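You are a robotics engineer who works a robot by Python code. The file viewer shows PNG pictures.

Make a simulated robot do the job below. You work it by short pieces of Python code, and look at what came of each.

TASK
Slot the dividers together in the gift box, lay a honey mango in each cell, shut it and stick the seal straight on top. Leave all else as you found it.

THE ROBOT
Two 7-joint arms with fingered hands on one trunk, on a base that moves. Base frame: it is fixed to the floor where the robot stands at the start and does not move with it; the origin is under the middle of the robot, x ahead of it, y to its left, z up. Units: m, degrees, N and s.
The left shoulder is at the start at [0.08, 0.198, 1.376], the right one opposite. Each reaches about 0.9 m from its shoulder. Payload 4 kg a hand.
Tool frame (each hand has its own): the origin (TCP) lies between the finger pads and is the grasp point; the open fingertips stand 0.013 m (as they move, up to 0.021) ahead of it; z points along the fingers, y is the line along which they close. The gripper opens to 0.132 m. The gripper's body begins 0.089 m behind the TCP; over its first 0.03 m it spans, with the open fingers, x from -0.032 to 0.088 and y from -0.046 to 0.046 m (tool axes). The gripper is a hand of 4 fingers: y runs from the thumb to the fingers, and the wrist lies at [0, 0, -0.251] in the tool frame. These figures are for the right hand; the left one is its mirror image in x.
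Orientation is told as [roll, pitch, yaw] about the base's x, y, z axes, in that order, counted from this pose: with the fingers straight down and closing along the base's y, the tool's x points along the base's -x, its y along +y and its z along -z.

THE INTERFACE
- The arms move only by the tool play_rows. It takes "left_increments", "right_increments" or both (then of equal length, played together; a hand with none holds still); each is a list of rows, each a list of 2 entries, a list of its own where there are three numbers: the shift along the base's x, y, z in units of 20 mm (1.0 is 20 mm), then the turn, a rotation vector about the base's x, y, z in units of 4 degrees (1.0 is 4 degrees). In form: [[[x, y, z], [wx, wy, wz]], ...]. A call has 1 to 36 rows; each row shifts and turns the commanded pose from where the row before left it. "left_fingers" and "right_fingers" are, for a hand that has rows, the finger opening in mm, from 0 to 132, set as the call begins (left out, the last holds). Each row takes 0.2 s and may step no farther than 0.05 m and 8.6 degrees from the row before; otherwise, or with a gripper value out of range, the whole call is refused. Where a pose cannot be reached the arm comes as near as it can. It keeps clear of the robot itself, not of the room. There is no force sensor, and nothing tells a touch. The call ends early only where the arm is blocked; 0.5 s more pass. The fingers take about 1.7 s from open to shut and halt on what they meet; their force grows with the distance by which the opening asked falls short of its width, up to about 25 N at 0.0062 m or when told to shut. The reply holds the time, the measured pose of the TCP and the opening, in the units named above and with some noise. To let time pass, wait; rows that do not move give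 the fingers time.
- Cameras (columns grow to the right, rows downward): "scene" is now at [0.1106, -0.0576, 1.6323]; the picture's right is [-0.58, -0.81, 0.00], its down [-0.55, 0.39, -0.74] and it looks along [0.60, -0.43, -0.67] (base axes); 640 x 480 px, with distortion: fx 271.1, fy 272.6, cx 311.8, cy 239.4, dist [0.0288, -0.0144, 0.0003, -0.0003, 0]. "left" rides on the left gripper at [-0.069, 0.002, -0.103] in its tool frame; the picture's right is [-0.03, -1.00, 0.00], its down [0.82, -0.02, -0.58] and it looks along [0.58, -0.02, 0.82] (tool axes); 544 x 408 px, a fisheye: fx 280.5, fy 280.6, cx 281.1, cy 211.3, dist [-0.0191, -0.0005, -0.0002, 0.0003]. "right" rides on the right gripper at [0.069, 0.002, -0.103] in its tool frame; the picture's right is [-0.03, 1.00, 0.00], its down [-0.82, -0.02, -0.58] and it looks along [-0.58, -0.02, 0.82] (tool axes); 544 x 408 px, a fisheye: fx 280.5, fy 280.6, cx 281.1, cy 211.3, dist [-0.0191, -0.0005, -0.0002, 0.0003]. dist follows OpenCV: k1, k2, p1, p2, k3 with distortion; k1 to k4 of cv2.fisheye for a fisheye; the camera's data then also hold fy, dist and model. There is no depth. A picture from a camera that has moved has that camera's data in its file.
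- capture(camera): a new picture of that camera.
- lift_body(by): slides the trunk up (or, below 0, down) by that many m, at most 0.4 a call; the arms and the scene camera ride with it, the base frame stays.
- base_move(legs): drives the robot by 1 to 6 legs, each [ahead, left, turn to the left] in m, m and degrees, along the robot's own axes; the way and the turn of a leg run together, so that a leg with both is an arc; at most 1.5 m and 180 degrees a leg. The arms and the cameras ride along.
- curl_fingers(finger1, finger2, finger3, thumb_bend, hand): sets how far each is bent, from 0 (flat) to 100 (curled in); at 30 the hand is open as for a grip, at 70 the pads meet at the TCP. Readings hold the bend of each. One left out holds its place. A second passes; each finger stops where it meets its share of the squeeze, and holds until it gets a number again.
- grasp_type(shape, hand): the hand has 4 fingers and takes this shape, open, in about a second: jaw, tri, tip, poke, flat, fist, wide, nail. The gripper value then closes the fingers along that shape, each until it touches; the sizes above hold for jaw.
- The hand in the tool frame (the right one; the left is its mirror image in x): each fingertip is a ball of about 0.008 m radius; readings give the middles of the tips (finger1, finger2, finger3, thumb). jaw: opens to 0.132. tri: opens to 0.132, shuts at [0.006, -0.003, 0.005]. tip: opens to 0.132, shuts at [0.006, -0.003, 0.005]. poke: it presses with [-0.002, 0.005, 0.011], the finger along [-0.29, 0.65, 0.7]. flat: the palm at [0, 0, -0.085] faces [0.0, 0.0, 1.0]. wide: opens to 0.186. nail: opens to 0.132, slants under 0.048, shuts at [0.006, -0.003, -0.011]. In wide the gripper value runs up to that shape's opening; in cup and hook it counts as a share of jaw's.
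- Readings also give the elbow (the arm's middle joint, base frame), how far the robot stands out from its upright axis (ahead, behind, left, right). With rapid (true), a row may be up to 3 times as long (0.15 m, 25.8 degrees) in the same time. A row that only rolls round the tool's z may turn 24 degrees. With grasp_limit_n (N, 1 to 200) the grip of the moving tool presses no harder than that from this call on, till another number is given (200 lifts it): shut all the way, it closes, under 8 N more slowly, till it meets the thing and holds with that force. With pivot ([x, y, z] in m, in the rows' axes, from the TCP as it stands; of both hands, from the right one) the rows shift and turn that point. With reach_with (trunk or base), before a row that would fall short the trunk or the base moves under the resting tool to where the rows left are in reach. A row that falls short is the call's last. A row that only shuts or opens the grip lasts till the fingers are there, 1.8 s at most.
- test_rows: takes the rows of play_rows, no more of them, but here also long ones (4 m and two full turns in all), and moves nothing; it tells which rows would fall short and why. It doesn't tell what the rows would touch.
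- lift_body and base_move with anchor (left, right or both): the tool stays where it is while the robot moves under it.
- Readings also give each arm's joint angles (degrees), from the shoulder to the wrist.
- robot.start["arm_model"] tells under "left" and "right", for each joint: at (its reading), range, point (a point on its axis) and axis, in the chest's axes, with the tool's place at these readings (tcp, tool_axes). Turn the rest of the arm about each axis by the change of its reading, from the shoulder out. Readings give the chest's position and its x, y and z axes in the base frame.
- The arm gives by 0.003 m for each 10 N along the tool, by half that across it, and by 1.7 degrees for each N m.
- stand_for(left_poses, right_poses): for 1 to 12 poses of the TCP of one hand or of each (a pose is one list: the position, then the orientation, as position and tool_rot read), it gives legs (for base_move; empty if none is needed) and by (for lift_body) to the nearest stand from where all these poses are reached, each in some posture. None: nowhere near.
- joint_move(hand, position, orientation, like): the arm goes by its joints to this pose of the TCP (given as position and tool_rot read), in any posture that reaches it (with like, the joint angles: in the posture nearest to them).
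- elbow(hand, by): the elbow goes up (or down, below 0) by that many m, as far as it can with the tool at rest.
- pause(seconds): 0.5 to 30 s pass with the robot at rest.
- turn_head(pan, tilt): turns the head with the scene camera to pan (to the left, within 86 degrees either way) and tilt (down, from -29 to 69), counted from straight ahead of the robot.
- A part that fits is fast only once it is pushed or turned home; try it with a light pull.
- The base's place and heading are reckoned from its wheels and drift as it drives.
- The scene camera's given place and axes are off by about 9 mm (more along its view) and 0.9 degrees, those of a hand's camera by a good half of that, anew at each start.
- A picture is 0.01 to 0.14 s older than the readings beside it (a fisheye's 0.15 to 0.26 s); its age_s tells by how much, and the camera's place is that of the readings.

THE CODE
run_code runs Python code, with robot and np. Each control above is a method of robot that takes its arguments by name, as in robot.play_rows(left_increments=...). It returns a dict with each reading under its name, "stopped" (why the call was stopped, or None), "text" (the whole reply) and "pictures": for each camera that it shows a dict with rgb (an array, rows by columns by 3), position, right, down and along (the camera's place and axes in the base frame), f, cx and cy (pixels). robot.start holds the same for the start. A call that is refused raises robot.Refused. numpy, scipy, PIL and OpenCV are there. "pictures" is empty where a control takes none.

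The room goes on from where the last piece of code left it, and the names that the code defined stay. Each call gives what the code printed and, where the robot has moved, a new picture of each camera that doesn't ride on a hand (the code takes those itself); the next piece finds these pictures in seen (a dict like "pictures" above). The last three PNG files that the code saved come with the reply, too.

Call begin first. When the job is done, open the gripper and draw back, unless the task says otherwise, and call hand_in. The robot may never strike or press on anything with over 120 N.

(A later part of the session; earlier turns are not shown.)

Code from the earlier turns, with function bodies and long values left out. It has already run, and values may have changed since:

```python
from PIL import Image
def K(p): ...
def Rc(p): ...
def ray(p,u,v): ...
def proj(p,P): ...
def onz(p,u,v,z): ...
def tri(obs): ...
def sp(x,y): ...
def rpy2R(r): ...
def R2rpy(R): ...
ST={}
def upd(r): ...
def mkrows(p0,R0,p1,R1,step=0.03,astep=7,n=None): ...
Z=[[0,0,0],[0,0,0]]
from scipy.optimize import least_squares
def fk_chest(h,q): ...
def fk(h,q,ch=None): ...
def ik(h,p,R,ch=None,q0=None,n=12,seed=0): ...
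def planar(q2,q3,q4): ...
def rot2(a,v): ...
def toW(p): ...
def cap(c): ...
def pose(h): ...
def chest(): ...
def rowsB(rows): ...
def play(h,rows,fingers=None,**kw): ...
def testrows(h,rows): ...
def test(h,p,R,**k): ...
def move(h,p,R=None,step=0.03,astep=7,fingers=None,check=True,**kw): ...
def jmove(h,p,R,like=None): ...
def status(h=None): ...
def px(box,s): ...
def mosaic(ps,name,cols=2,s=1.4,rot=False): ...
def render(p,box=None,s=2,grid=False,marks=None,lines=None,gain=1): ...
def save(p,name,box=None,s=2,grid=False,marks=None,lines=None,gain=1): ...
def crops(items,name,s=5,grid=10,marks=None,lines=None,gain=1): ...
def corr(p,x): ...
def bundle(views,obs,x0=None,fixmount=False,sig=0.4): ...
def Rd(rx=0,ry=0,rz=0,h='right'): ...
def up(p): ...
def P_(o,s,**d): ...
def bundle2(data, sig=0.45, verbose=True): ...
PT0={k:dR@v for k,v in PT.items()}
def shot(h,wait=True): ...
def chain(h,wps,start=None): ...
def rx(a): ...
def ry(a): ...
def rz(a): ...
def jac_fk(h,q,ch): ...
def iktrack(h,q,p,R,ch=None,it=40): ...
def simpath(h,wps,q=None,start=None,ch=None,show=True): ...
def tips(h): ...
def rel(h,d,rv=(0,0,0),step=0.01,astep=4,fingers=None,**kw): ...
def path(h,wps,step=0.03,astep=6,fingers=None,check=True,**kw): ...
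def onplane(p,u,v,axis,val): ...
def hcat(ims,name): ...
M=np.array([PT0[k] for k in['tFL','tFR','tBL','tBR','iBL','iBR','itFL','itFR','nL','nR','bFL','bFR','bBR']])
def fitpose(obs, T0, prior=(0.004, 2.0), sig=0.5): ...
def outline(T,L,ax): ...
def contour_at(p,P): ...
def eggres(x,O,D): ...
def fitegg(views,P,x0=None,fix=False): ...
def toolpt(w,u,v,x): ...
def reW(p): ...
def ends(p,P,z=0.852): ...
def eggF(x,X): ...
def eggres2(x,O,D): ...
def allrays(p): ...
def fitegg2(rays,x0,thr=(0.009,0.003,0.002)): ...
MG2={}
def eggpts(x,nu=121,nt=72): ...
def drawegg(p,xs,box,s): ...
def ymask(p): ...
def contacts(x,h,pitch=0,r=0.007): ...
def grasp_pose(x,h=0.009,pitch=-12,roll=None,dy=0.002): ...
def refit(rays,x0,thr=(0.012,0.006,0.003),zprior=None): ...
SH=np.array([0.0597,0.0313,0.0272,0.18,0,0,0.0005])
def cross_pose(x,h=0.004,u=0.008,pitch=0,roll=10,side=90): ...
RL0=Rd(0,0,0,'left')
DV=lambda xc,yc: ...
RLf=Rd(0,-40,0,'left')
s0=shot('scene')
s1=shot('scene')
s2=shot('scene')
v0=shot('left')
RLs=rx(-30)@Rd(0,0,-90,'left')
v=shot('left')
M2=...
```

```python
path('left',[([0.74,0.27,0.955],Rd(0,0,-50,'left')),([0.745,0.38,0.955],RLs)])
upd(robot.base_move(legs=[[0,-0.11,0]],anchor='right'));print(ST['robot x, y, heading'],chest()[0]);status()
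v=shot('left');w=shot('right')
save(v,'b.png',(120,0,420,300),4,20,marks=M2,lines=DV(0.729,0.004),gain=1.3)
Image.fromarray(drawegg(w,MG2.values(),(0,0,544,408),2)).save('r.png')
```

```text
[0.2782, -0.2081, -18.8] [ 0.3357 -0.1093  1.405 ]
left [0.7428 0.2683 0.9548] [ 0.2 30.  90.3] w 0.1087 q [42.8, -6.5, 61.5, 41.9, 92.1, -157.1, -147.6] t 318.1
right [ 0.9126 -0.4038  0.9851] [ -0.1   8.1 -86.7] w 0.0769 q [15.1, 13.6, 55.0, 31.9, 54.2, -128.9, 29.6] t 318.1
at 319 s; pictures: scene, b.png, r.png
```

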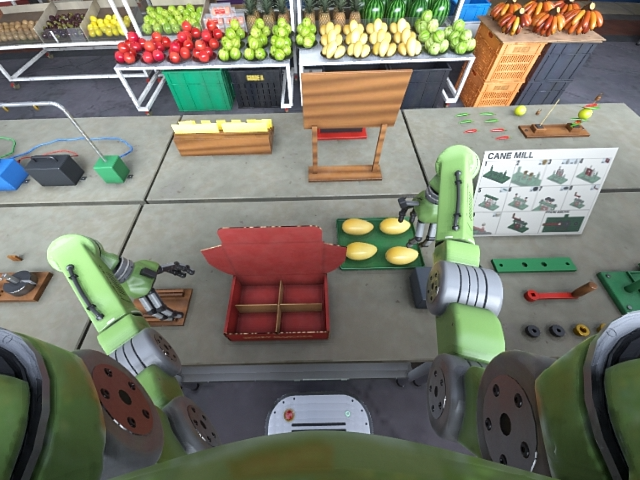

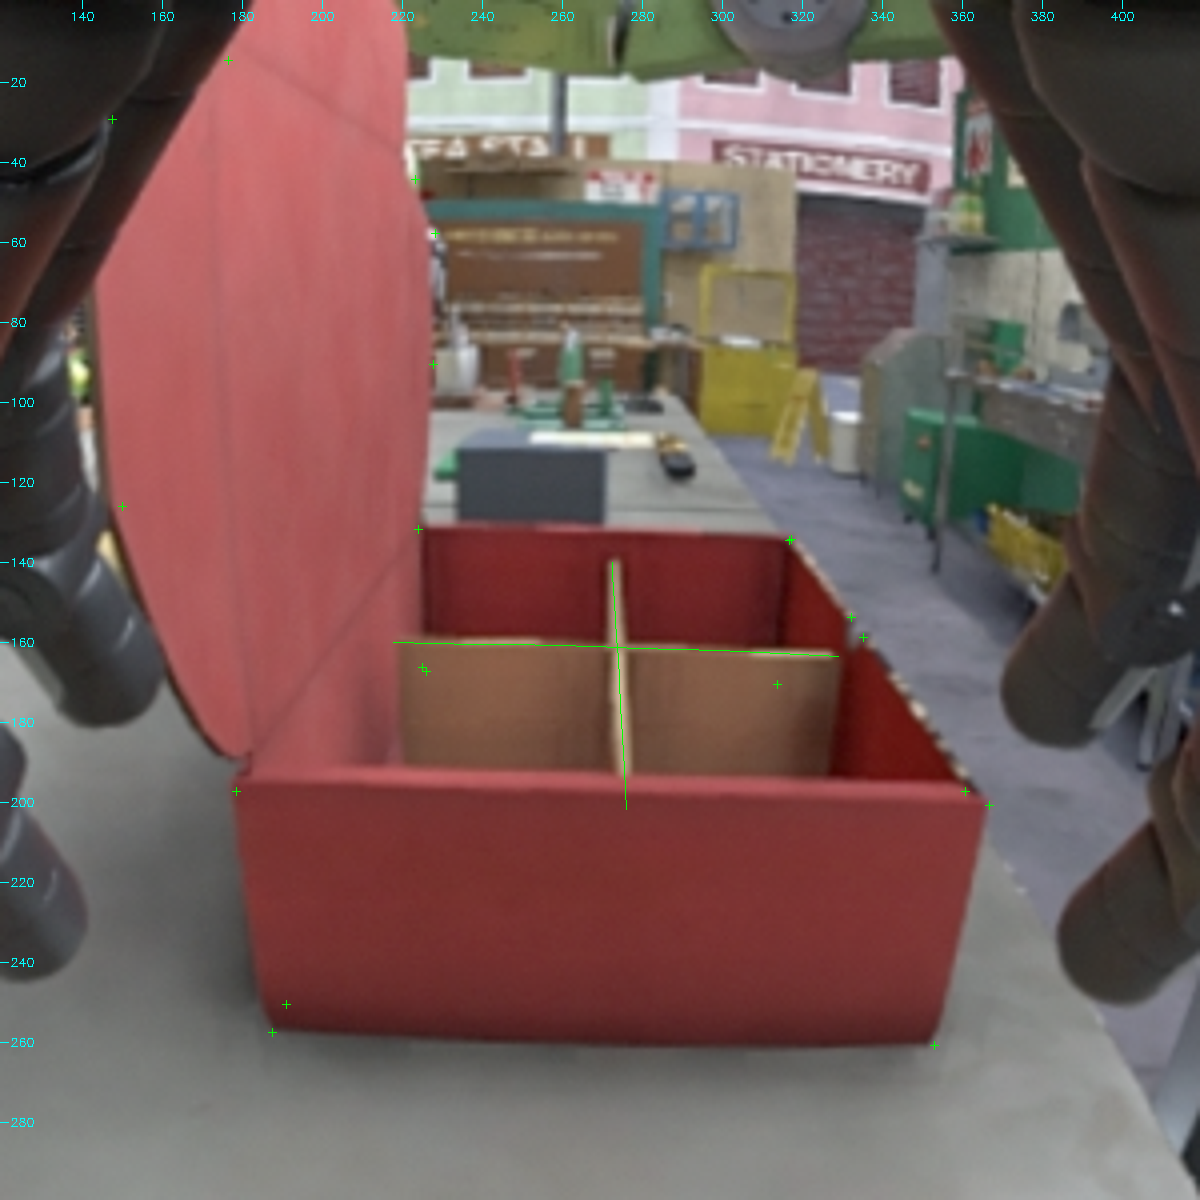

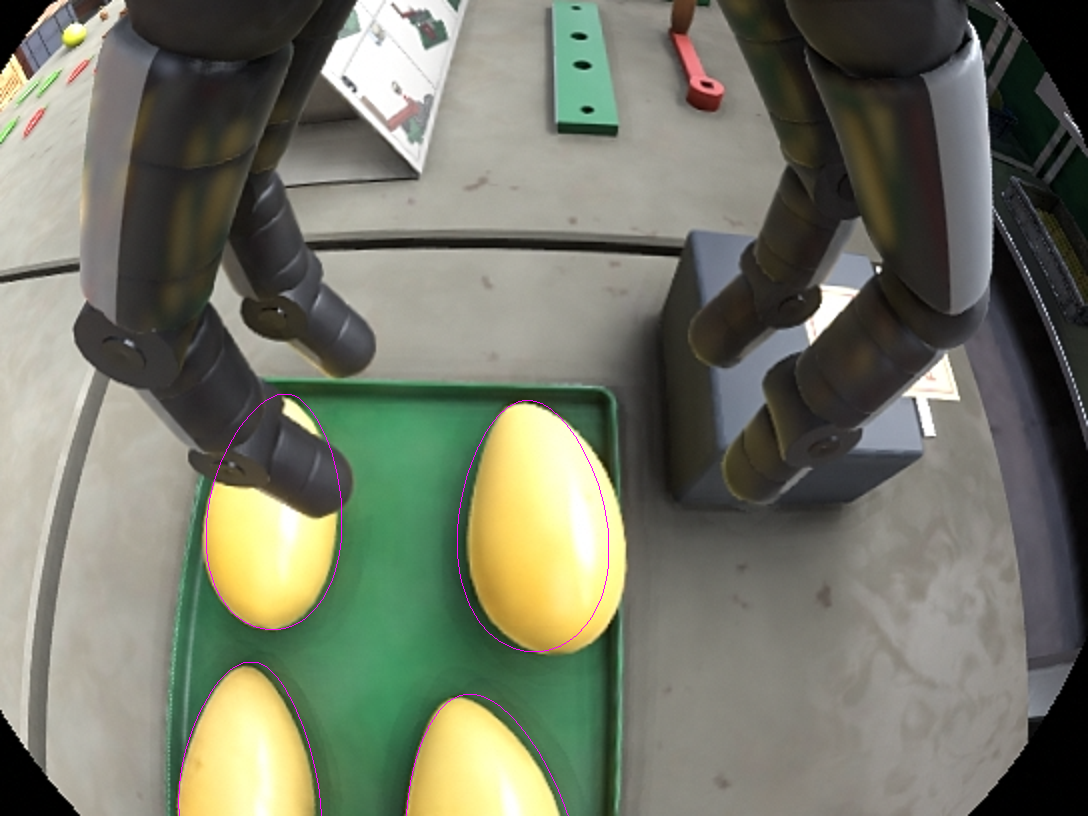

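```python
def pick(name,h=0.007,u=0.006,pitch=0,roll=8,views=(),N=10):
    x=np.r_[MG2[name][:5],SH]
    pg,Rg=cross_pose(x,h=h,u=u,side=-90,roll=roll,pitch=pitch)
    path('right',[(pg-0.07*Rg[:,2],Rg)],fingers=80)
    wa=shot('right')
    x=refit([allrays(a) for a in list(views)+[wa]],x,zprior=0.854);MG2[name]=x
    pg,Rg=cross_pose(x,h=h,u=u,side=-90,roll=roll,pitch=pitch)
    move('right',pg-0.03*Rg[:,2],Rg,step=0.012);move('right',pg-0.008*Rg[:,2],Rg,step=0.008);move('right',pg,Rg,step=0.004)
    w0=shot('right');status('right');print('target',pg)
    play('right',[Z],fingers=25,grasp_limit_n=N);play('right',[Z,Z,Z]);print(ST['right_gripper_width'],ST['right_fingertips'])
    w1=shot('right')
    rel('right',[0,0,0.012],step=0.004);robot.pause(seconds=1.5)
    w2=shot('right');print(ST['right_gripper_width'],ST['right_fingertips'])
    x2=refit([allrays(w2)],x+np.r_[0,0,0.012,np.zeros(9)]);p,R=w2['tcp'];print('in tool',R.T@(x2[:3]-p))
    hcat([drawegg(wa,[x],(140,80,400,380),1.5),drawegg(w0,[x],(140,80,400,380),1.5),render(w1,(140,80,400,380),1.5,20),render(w2,(140,80,400,380),1.5,20)],'r.png')
    return x2,w2
MG2['nR']=refit([allrays(w)],np.r_[0.905,-0.408,0.854,0.06,0.17,SH],zprior=0.854)
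xh,wh=pick('nR',views=[w])
```

```text
c [ 0.9071 -0.4053  0.8689] yaw 6.5 tilt 16.8 med 0.43 78
c [ 0.9062 -0.4067  0.8658] yaw 8.2 tilt 14.9 med 0.66 165
right [ 0.9054 -0.4023  0.8807] [  0.2   7.8 -81.9] w 0.0794 q [15.1, 17.6, 39.8, 27.4, 41.0, -106.2, 10.1] t 324.3
target [ 0.9056 -0.4026  0.8793]
0.0426 [[0.0176, 0.028, 0.0043], [-0.0185, 0.0252, 0.0044], [-0.0175, -0.0283, 0.0045], [0.019, -0.0276, 0.004]]
0.0283 [[0.0182, 0.0182, 0.0031], [-0.0183, 0.018, 0.0029], [-0.0177, -0.0173, 0.0032], [0.0185, -0.019, 0.0045]]
c [ 0.9079 -0.407   0.8631] yaw 9.6 tilt 15.4 med 0.25 102
in tool [-0.0094  0.0015  0.0264]
at 330 s; pictures: scene, r.png
```

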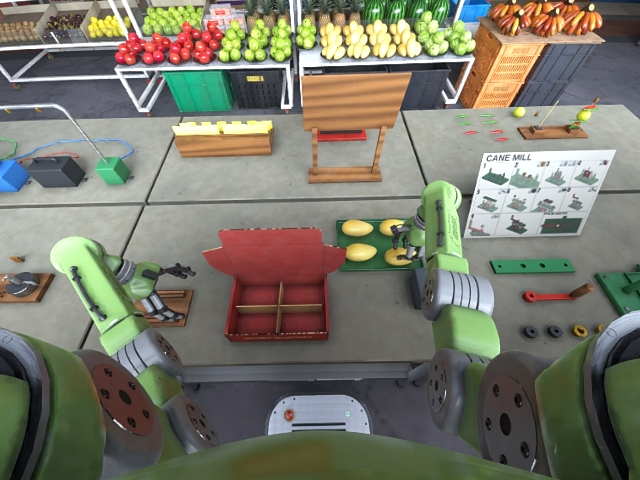

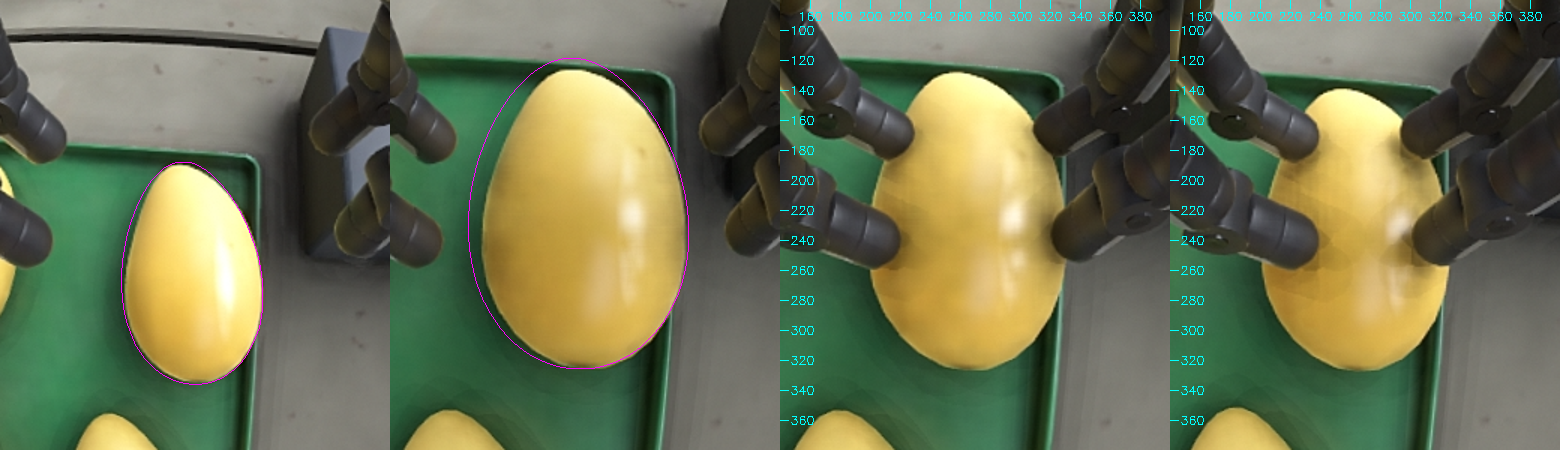

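```python
play('right',[Z],fingers=80)
rel('right',[0,0,0.05],step=0.015)
wb=shot('right')
path('right',[([0.86,-0.38,0.95],Rd(0,-10,0))],fingers=132)
wc=shot('right')
for n in MG2:
    x=np.r_[MG2[n][:5],SH];x[2]=0.854;x[4]=0.17
    MG2[n]=refit([allrays(a) for a in(w,wb,wc)],x,thr=(0.008,0.005,0.003))
hcat([drawegg(a,MG2.values(),(40,80,400,408),1.5) for a in(w,wb,wc)],'r.png')
```

```text
c [ 0.9271 -0.273   0.8544] yaw 14.2 tilt 16.0 med 0.41 127
c [ 0.9065 -0.4081  0.8554] yaw 10.4 tilt 9.0 med 0.57 224
c [ 1.0318 -0.2734  0.8535] yaw 8.3 tilt 15.5 med 0.41 146
c [ 1.0312 -0.4075  0.854 ] yaw 5.6 tilt 6.6 med 0.6 156
at 337 s; pictures: scene, r.png
```

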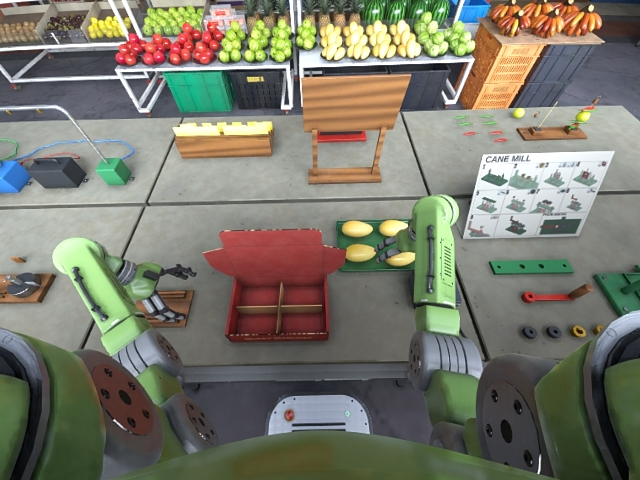

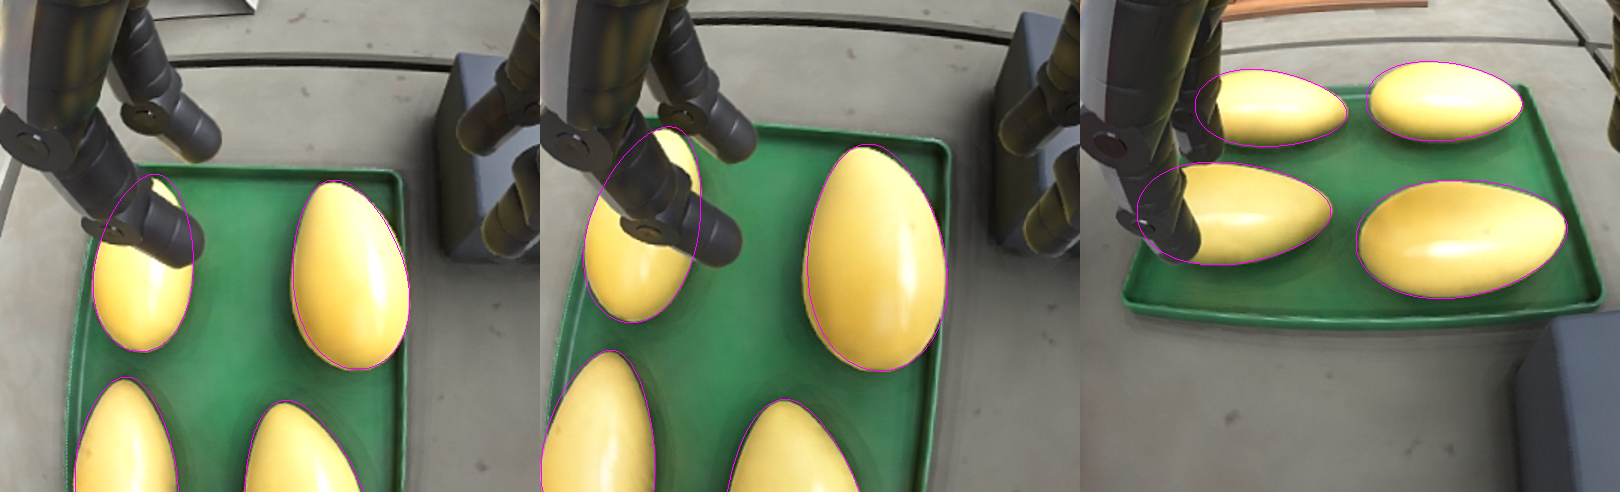

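```python
def refit_xy(rays,x0,thr=(0.010,0.005,0.003)):
    O=np.vstack([r[0] for r in rays]);D=np.vstack([r[1] for r in rays]);x=x0.copy()
    mk=lambda y:np.r_[y[0],y[1],0.854,y[2],0.17,SH[0]*y[3],SH[1]*y[4],SH[2],SH[3:]]
    y=np.r_[x0[0],x0[1],x0[3],1,1]
    for th in thr:
        s=np.abs(eggres2(mk(y),O,D))<th
        r=least_squares(lambda y:np.r_[eggres2(mk(y),O[s],D[s])*1000,(y[3:]-1)*20],y,loss='soft_l1',f_scale=0.8,x_scale=[.01,.01,.1,.1,.1]);y=r.x
    print('xy',y[:2],'yaw %.1f'%np.degrees(y[2]),'scale',y[3:],'med',np.median(np.abs(r.fun)).round(2),s.sum())
    return mk(y)
def pick(name,h=0.006,u=0.006,pitch=0,roll=8,views=(),N=10):
    x=np.r_[MG2[name][:5],SH];x[2]=0.854;x[4]=0.17
    pg,Rg=cross_pose(x,h=h,u=u,side=-90,roll=roll,pitch=pitch)
    path('right',[(pg-0.07*Rg[:,2],Rg)],fingers=80)
    wa=shot('right')
    x=refit_xy([allrays(a) for a in list(views)+[wa]],x);MG2[name]=x
    pg,Rg=cross_pose(x,h=h,u=u,side=-90,roll=roll,pitch=pitch)
    move('right',pg-0.03*Rg[:,2],Rg,step=0.012);move('right',pg-0.008*Rg[:,2],Rg,step=0.008);move('right',pg,Rg,step=0.004)
    w0=shot('right');status('right');print('target',pg)
    play('right',[Z],fingers=25,grasp_limit_n=N);play('right',[Z,Z,Z]);print(ST['right_gripper_width'],ST['right_fingertips'])
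    w1=shot('right')
    rel('right',[0,0,0.012],step=0.004);robot.pause(seconds=1.5)
    w2=shot('right');print(ST['right_gripper_width'],ST['right_fingertips'])
    x2=refit([allrays(w2)],x+np.r_[0,0,0.012,np.zeros(9)]);p,R=w2['tcp'];print('in tool',R.T@(x2[:3]-p))
    hcat([drawegg(wa,[x],(140,80,400,380),1.5),drawegg(w0,[x],(140,80,400,380),1.5),render(w1,(140,80,400,380),1.5,20),render(w2,(140,80,400,380),1.5,20)],'r.png')
    return x2,w2
xh,wh=pick('nR',views=[wc])
```

```text
xy [ 0.9073 -0.4075] yaw 9.5 scale [1.0056 1.0391] med 0.52 177
right [ 0.9068 -0.4026  0.8652] [ -0.1   8.  -80.7] w 0.0796 q [15.0, 21.1, 38.5, 19.2, 37.6, -98.7, 4.6] t 343.8
target [ 0.9065 -0.4032  0.8659]
0.0505 [[0.0181, 0.0322, 0.0053], [-0.0175, 0.0315, 0.0055], [-0.0177, -0.0329, 0.0045], [0.0175, -0.0325, 0.0049]]
0.0501 [[0.0181, 0.0322, 0.0053], [-0.0175, 0.0315, 0.0055], [-0.0177, -0.0329, 0.0045], [0.0175, -0.0325, 0.0049]]
c [ 0.9074 -0.4089  0.8601] yaw 7.7 tilt 2.6 med 0.33 134
in tool [-0.0083 -0.003   0.0176]
at 350 s; pictures: scene, r.png
```

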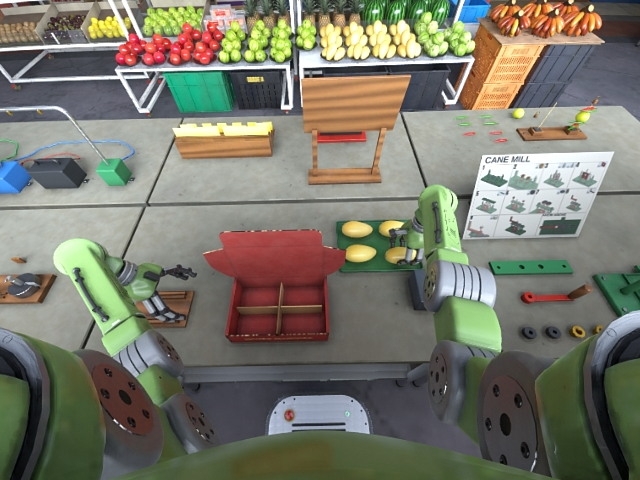

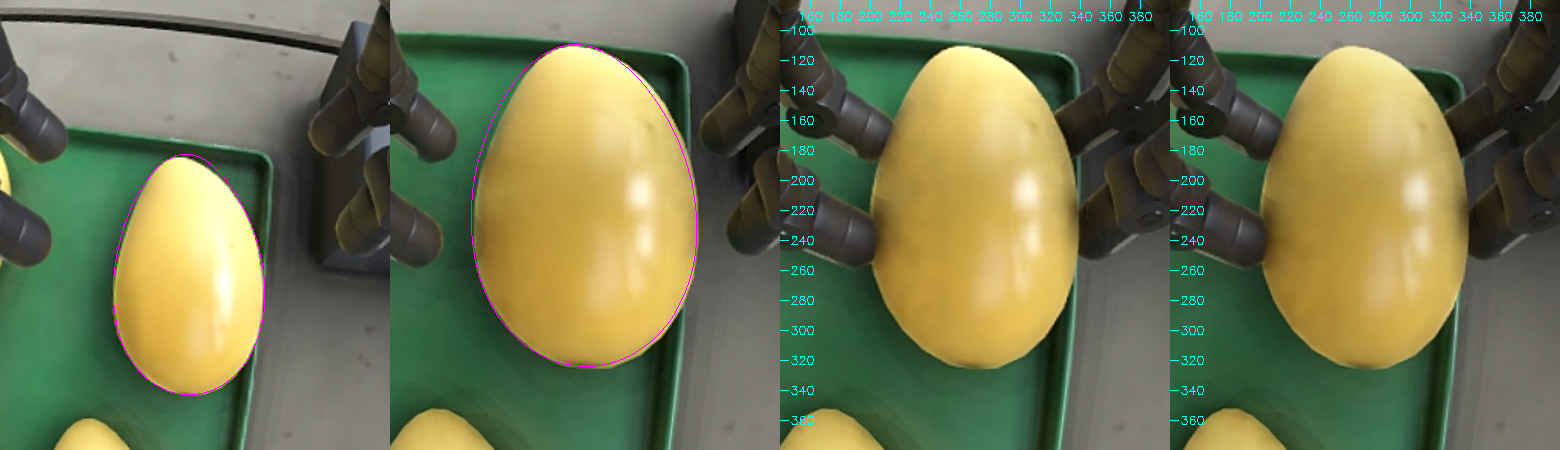

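```python
RP=Rd(0,-4,-90)
def carry(ycell,xcell,RP):
    p,R=pose('right')
    path('right',[([p[0],p[1],0.955],R)],step=0.012)
    path('right',[([0.86,-0.35,0.955],RP),([0.77,-0.305,0.952],RP),([0.745,-0.27,0.95],RP),([0.745,ycell,0.95],RP),([xcell,ycell,0.945],RP)],step=0.016,astep=3)
    print(ST['right_gripper_width']);status('right')
def look(xd=0.729):
    v=shot('left');w=shot('right')
    hcat([render(v,(160,20,380,280),3.4,20,gain=1.4),render(w,(50,60,480,400),2.2,20,gain=1.4,lines=DV(xd,0.004))],'a.png')
    return v,w
carry(0.077,0.755,RP);v,w=look()
```

```text
0.0503
right [0.7551 0.0761 0.9464] [ -0.3  -4.1 -89.5] w 0.0503 q [-49.3, 16.2, 59.2, 13.1, 33.9, -111.8, 85.1] t 360.6
at 362 s; pictures: scene, a.png
```

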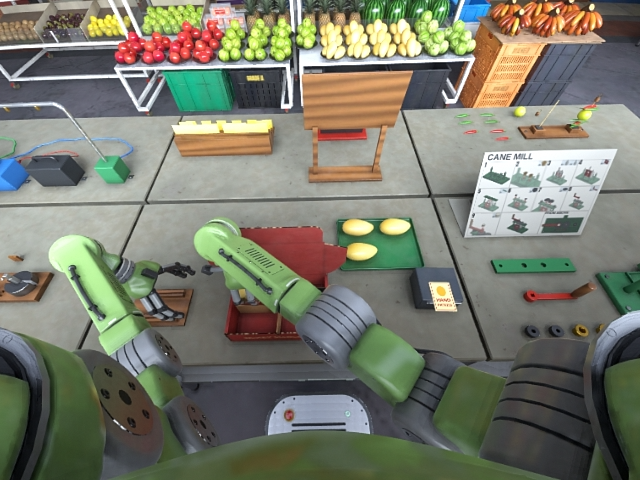

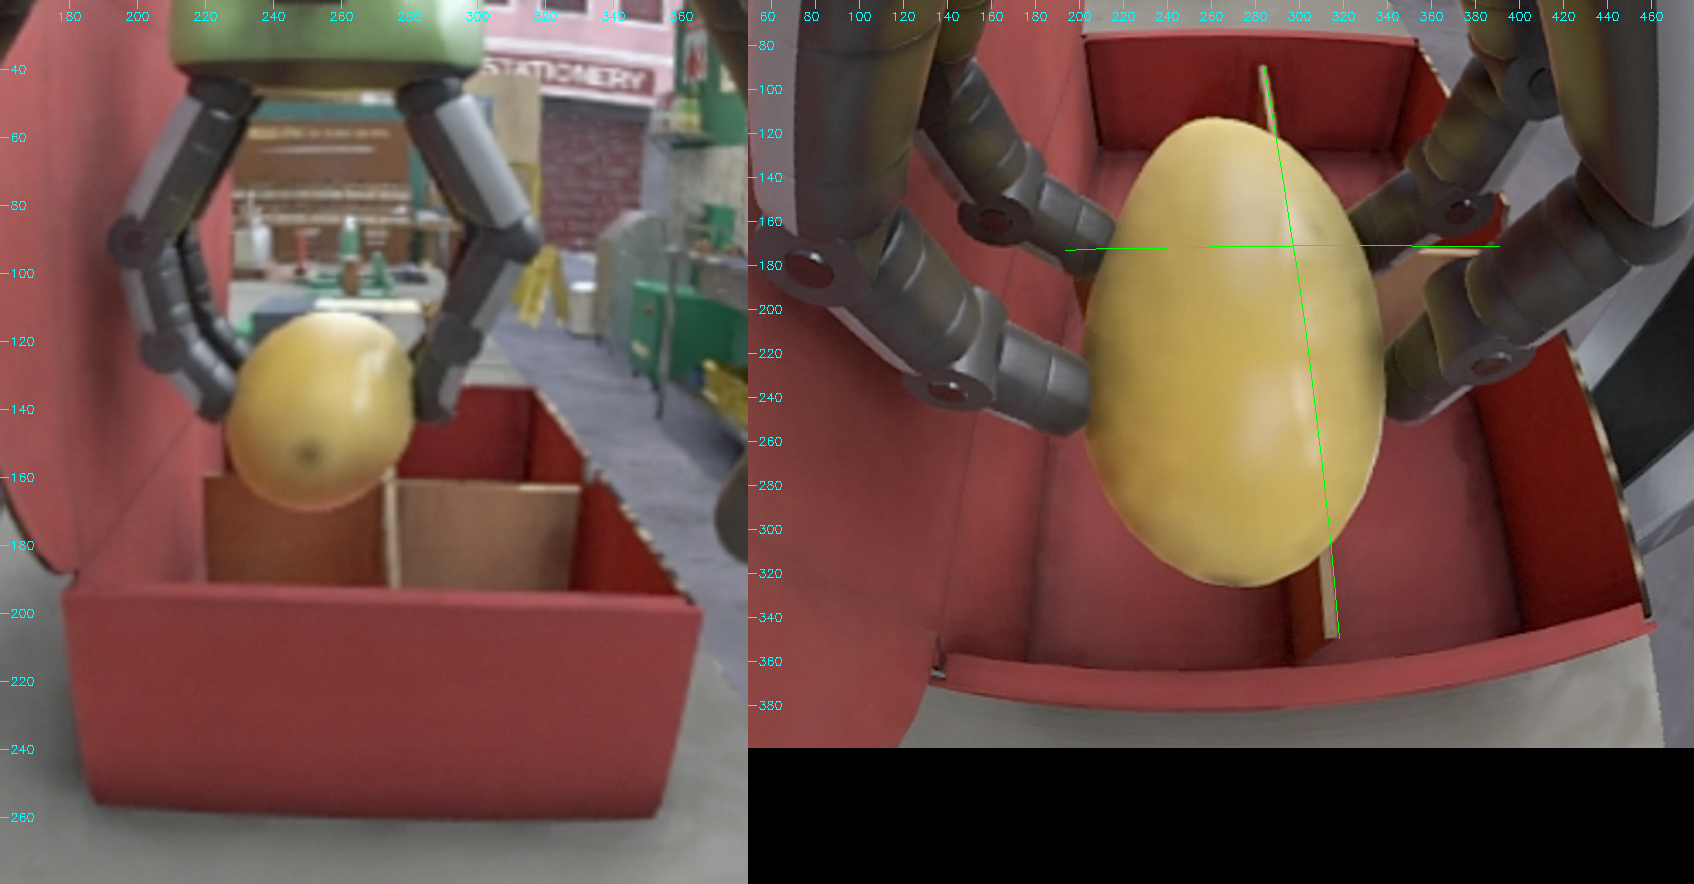

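```python
for n,(u,vv,y) in dict(PIP=(191.5,91,.1),DIP=(201,122,.1),tipRear=(222,144,.095),tipFront=(288,144,.095),tipFrontOuter=(294,138,.095),mR=(281.5,138,.08),mL=(226.5,147,.08),mBot=(250,170,.08),mTop=(258,111.5,.08),stem=(250.5,153.5,.13)).items(): print(n,onplane(v,u,vv,1,y))
print('div',onz(v,275.5,192,.883),onz(v,274.3,162,.883),onz(w,314,349,.883),onz(w,283.5,90,.883),'short',onz(w,370,174,.883))
print('wall',onz(w,270,364.5,.894),'hinge',onz(w,139,300,.894))
xh=refit([allrays(w),allrays(v)],np.r_[0.756,0.071,0.934,0,0.03,SH]);E=eggpts(xh);print(E.min(0),E.max(0))
print(tips('right'))
```

```text
PIP [0.8178 0.1    0.988 ]
DIP [0.8086 0.1    0.955 ]
tipRear [0.7876 0.095  0.93  ]
tipFront [0.7176 0.095  0.9316]
tipFrontOuter [0.7116 0.095  0.9384]
mR [0.7239 0.08   0.9345]
mL [0.785  0.08   0.9227]
mBot [0.7584 0.08   0.8958]
mTop [0.7503 0.08   0.9634]
stem [0.7551 0.13   0.9301]
div [0.7294 0.1112 0.883 ] [0.7286 0.0077 0.883 ] [0.7314 0.1335 0.883 ] [ 0.7294 -0.1241  0.883 ] short [0.6697 0.0069 0.883 ]
wall [0.7553 0.1416 0.894 ] hinge [0.826  0.1098 0.894 ]
c [0.7533 0.0675 0.9287] yaw 0.4 tilt -7.5 med 0.57 152
[0.7213 0.0082 0.8991] [0.7849 0.1268 0.9558]
[[0.7868 0.094  0.9409]
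 [0.785  0.058  0.9435]
 [0.7223 0.0578 0.9433]
 [0.7224 0.0929 0.9404]]
at 362 s; pictures: none, as the robot has not moved
```

```python
rel('right',[0.0085,0.003,-0.012],rv=[0,-3,0],step=0.004,astep=1,pivot=[0,0,-0.012])
rel('right',[0,0,-0.030],step=0.004)
status('right');print(ST['right_gripper_width']);v,w=look()
```

```text
right [0.7638 0.0779 0.9024] [  2.9  -4.3 -89.6] w 0.0498 q [-49.9, 17.8, 50.7, 16.3, 27.6, -103.9, 82.4] t 365.0
0.0498
at 366 s; pictures: scene, a.png
```

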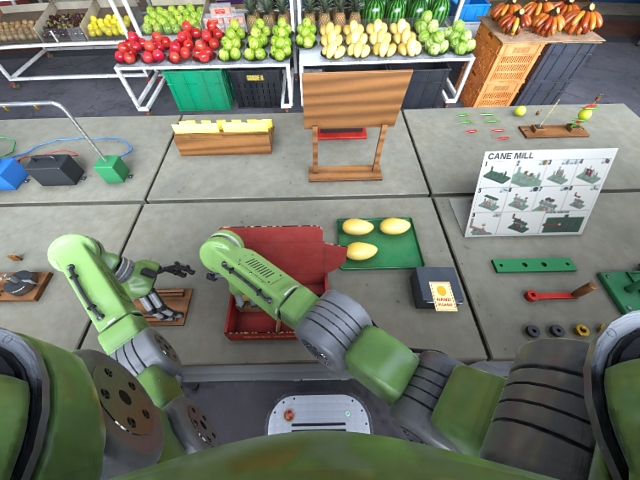

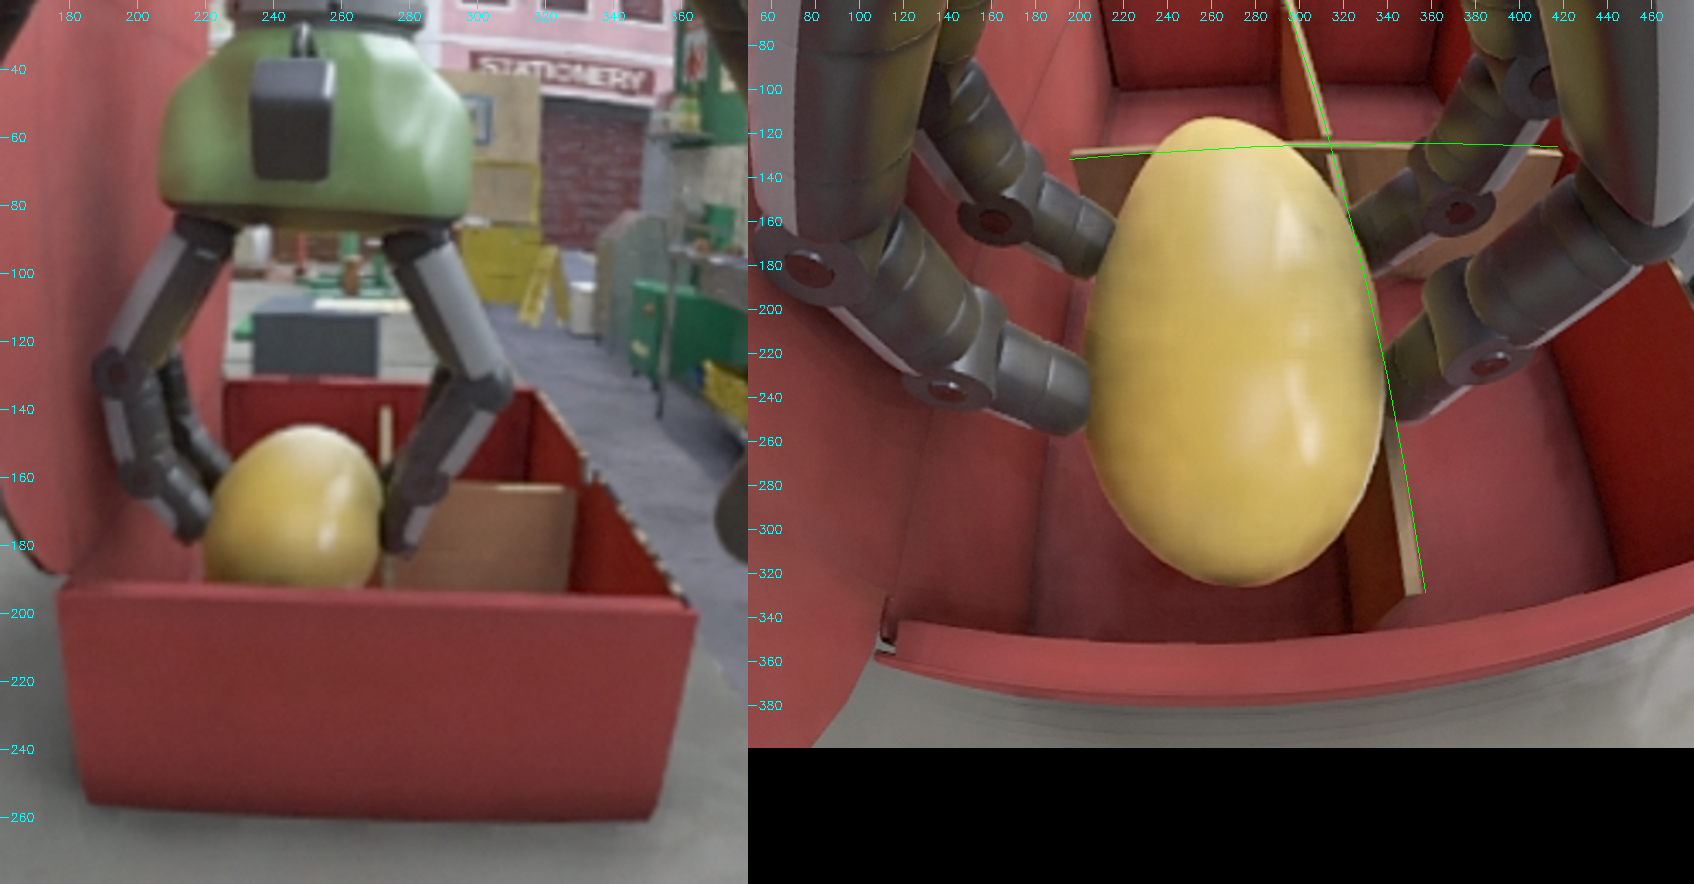

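```python
rel('right',[0,0,-0.0045],rv=[0,-1,0],step=0.0015,pivot=[-0.032,0,-0.005])
status('right');v1=shot('left')
play('right',[Z,Z,Z,Z,Z],fingers=40,grasp_limit_n=2.5);print(ST['right_gripper_width'])
v2=shot('left');print(ST['right_gripper_width'])
v=shot('left');w=shot('right')
hcat([render(a,(170,100,350,230),3,20,gain=1.4) for a in(v1,v2,v)],'b.png')
```

```text
right [0.7643 0.0775 0.8997] [  3.8  -3.9 -89.7] w 0.0498 q [-50.1, 16.9, 50.7, 17.1, 26.6, -102.7, 82.2] t 367.0
0.0405
0.0405
at 371 s; pictures: scene, b.png
```

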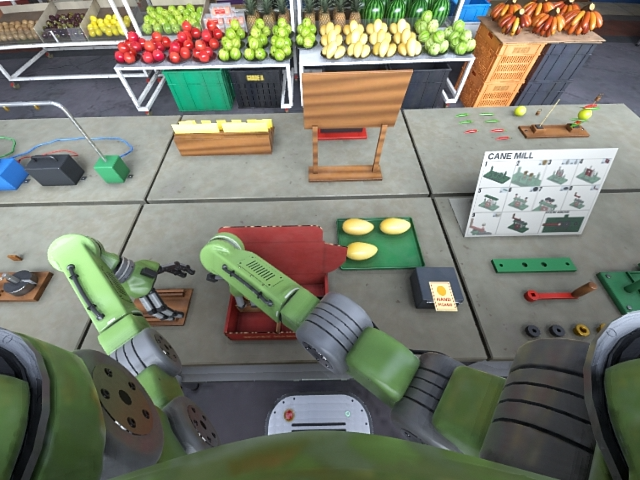

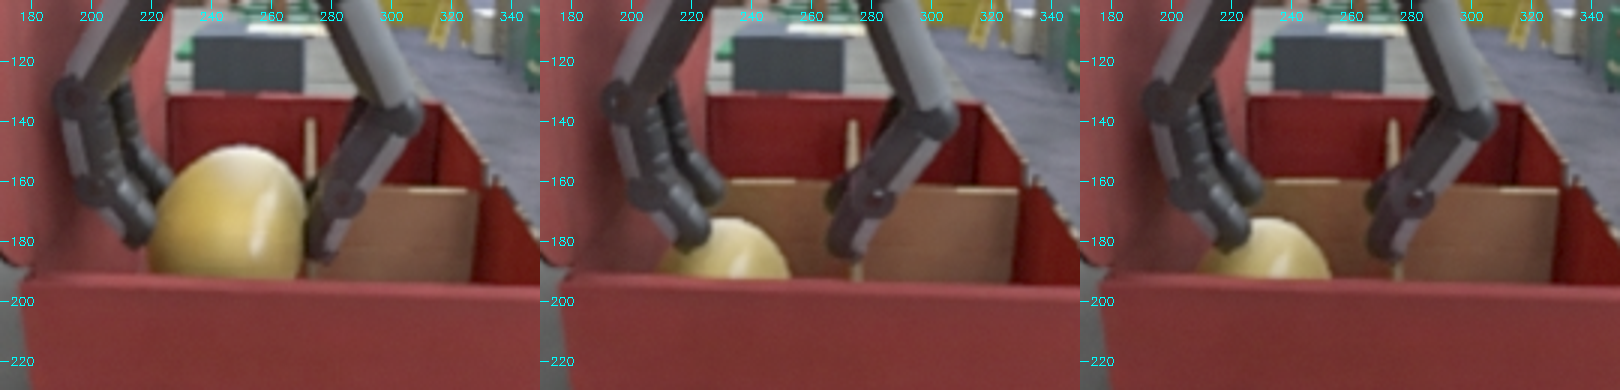

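```python
rel('right',[-0.012,0,0.05],step=0.012)
w=shot('right');save(w,'a.png',None,2,20,gain=1.3,marks=M,lines=DV(0.729,0.004))
def Rw(rx_=0,ry_=0,side=-90): return rx(rx_)@ry(ry_)@rpy2R([0,0,side])
def back():
    path('right',[([0.74,-0.27,0.95],Rw()),([0.78,-0.32,0.955],Rw()),([0.90,-0.33,0.955],Rw(5))],step=0.03,fingers=60)
back()
xh,wh=pick('nL',views=[wc])
```

```text
xy [ 0.9271 -0.2704] yaw 8.3 scale [1.0164 1.0396] med 0.35 149
right [ 0.9288 -0.2649  0.867 ] [ -0.2   8.  -81.7] w 0.0797 q [-0.4, 20.6, 42.8, 15.6, 37.2, -96.3, 19.9] t 382.3
target [ 0.9264 -0.266   0.8659]
0.0494 [[0.0177, 0.0336, 0.0055], [-0.0179, 0.0312, 0.0052], [-0.0174, -0.0318, 0.0046], [0.0183, -0.0331, 0.0049]]
0.0493 [[0.0177, 0.0336, 0.0055], [-0.0179, 0.0312, 0.0052], [-0.0174, -0.0318, 0.0046], [0.0183, -0.0331, 0.0049]]
c [ 0.9253 -0.2711  0.8613] yaw 6.3 tilt 3.8 med 0.35 132
in tool [-0.0079 -0.0018  0.0177]
at 388 s; pictures: scene, a.png, r.png
```

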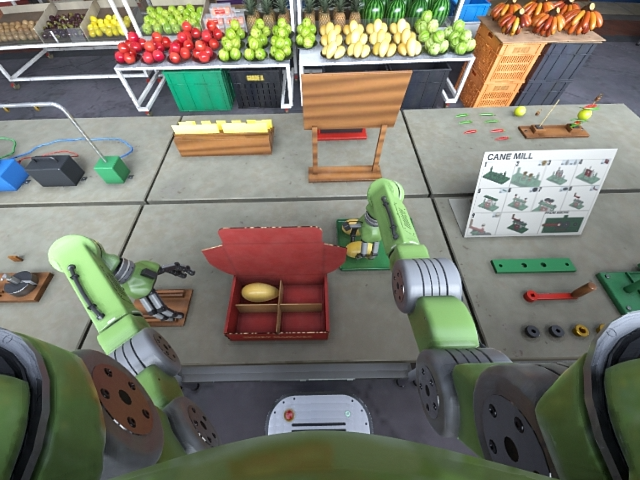

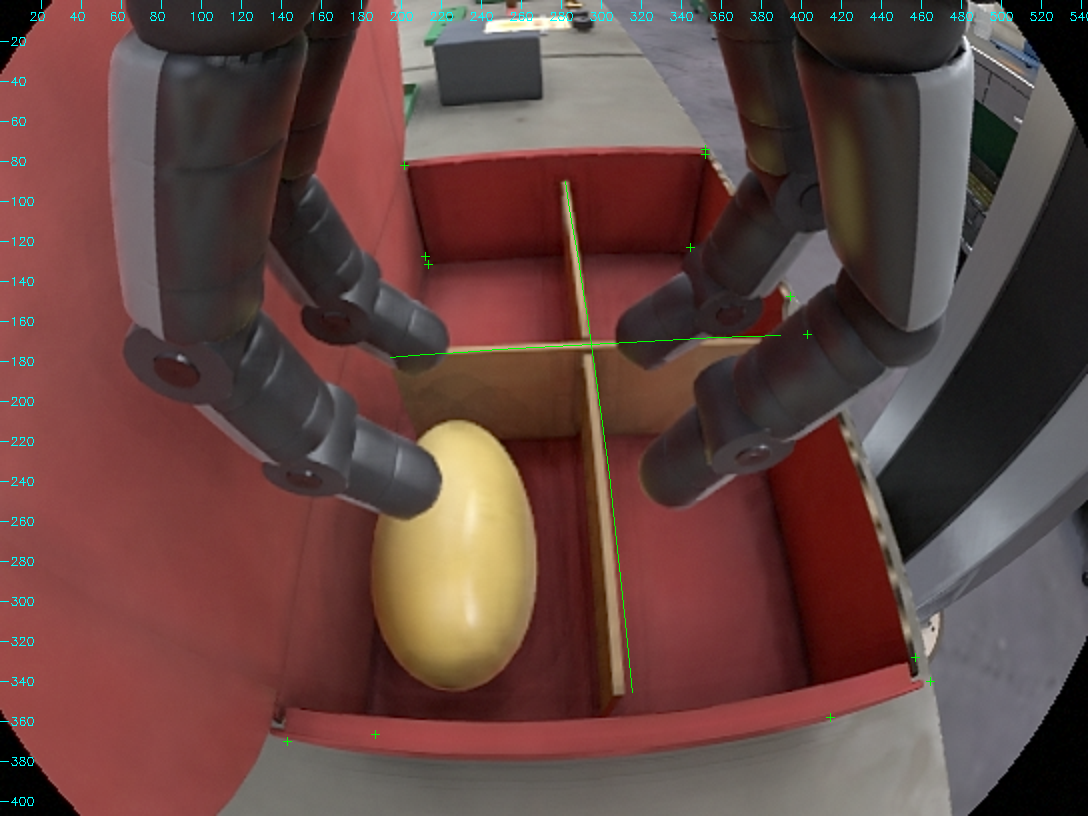

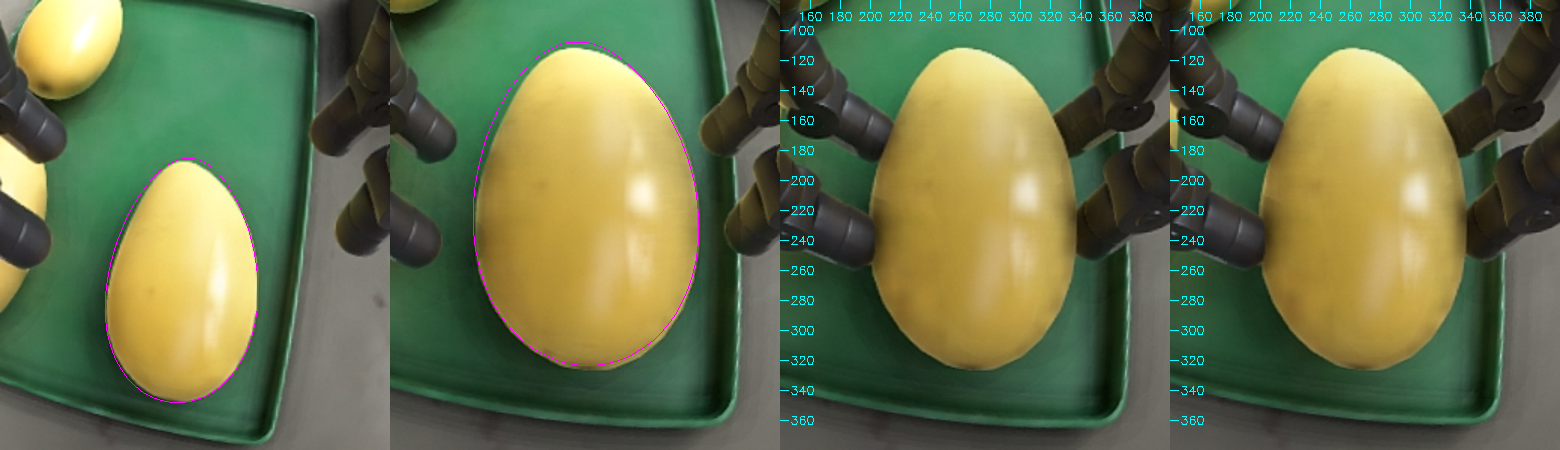

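```python
RP=Rw(0,-6)
p,R=pose('right');path('right',[([p[0],p[1]-0.01,0.93],R),([p[0],-0.34,0.955],R)],step=0.012)
carry(-0.056,0.758,RP);v,w=look()
xh=refit([allrays(w),allrays(v)],np.r_[0.758,-0.064,0.929,0,0.0,SH]);E=eggpts(xh);print(E.min(0),E.max(0))
```

```text
0.0494
right [ 0.7594 -0.0549  0.9459] [  6.   -0.1 -90. ] w 0.0494 q [-38.0, -23.8, 84.7, 34.6, 32.1, -110.4, 73.6] t 397.6
c [ 0.7586 -0.0618  0.929 ] yaw -0.1 tilt -2.2 med 0.51 151
[ 0.7267 -0.1214  0.9009] [ 0.7903 -0.0021  0.9563]
at 399 s; pictures: scene, a.png
```

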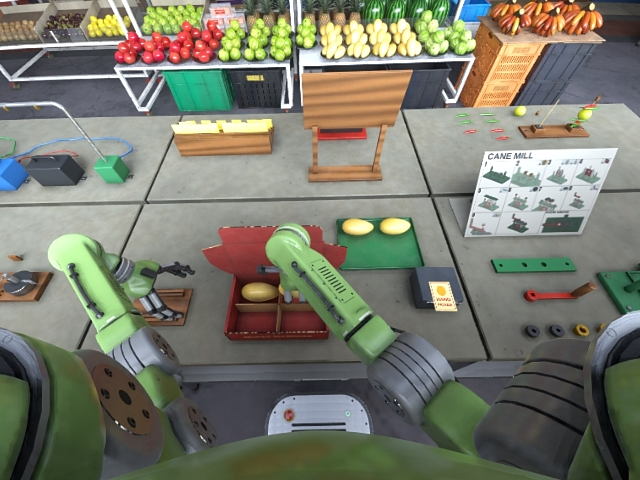

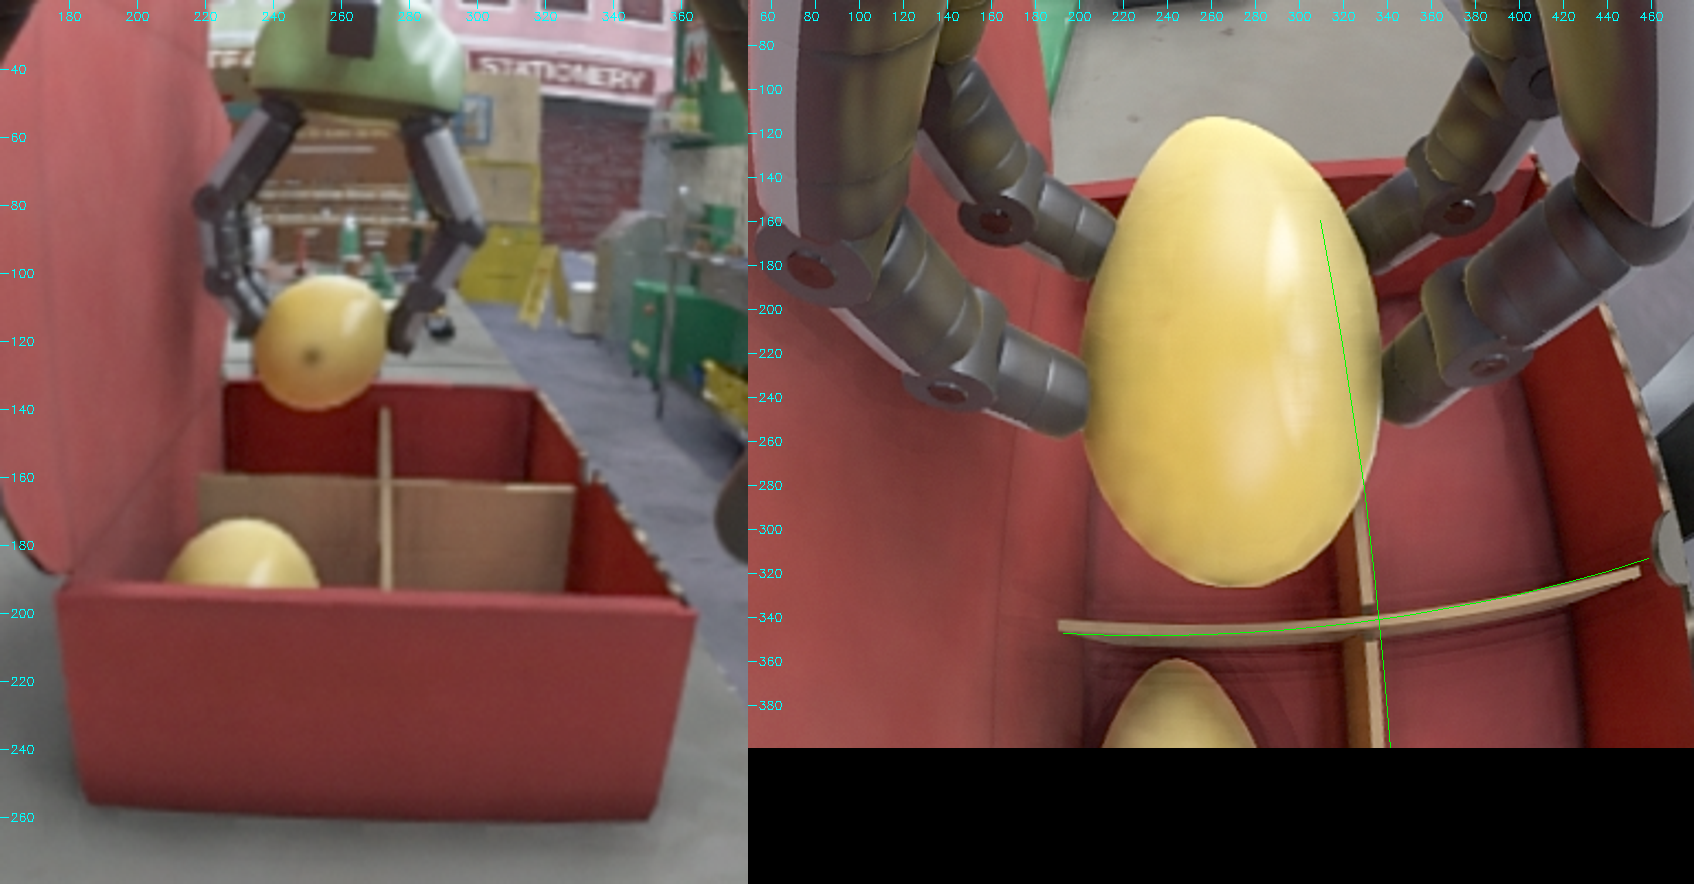

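```python
rel('right',[0.005,-0.003,-0.012],step=0.004)
rel('right',[0,0,-0.030],step=0.004)
status('right');v1=shot('left');w1=shot('right')
hcat([render(v1,(190,80,330,200),5,20,gain=1.4),render(w1,(50,60,480,400),1.8,20,gain=1.4)],'a.png')
```

```text
right [ 0.7633 -0.0577  0.904 ] [  6.   -0.1 -90. ] w 0.0494 q [-37.2, -21.2, 77.9, 33.7, 28.6, -103.2, 69.6] t 402.2
at 403 s; pictures: scene, a.png
```

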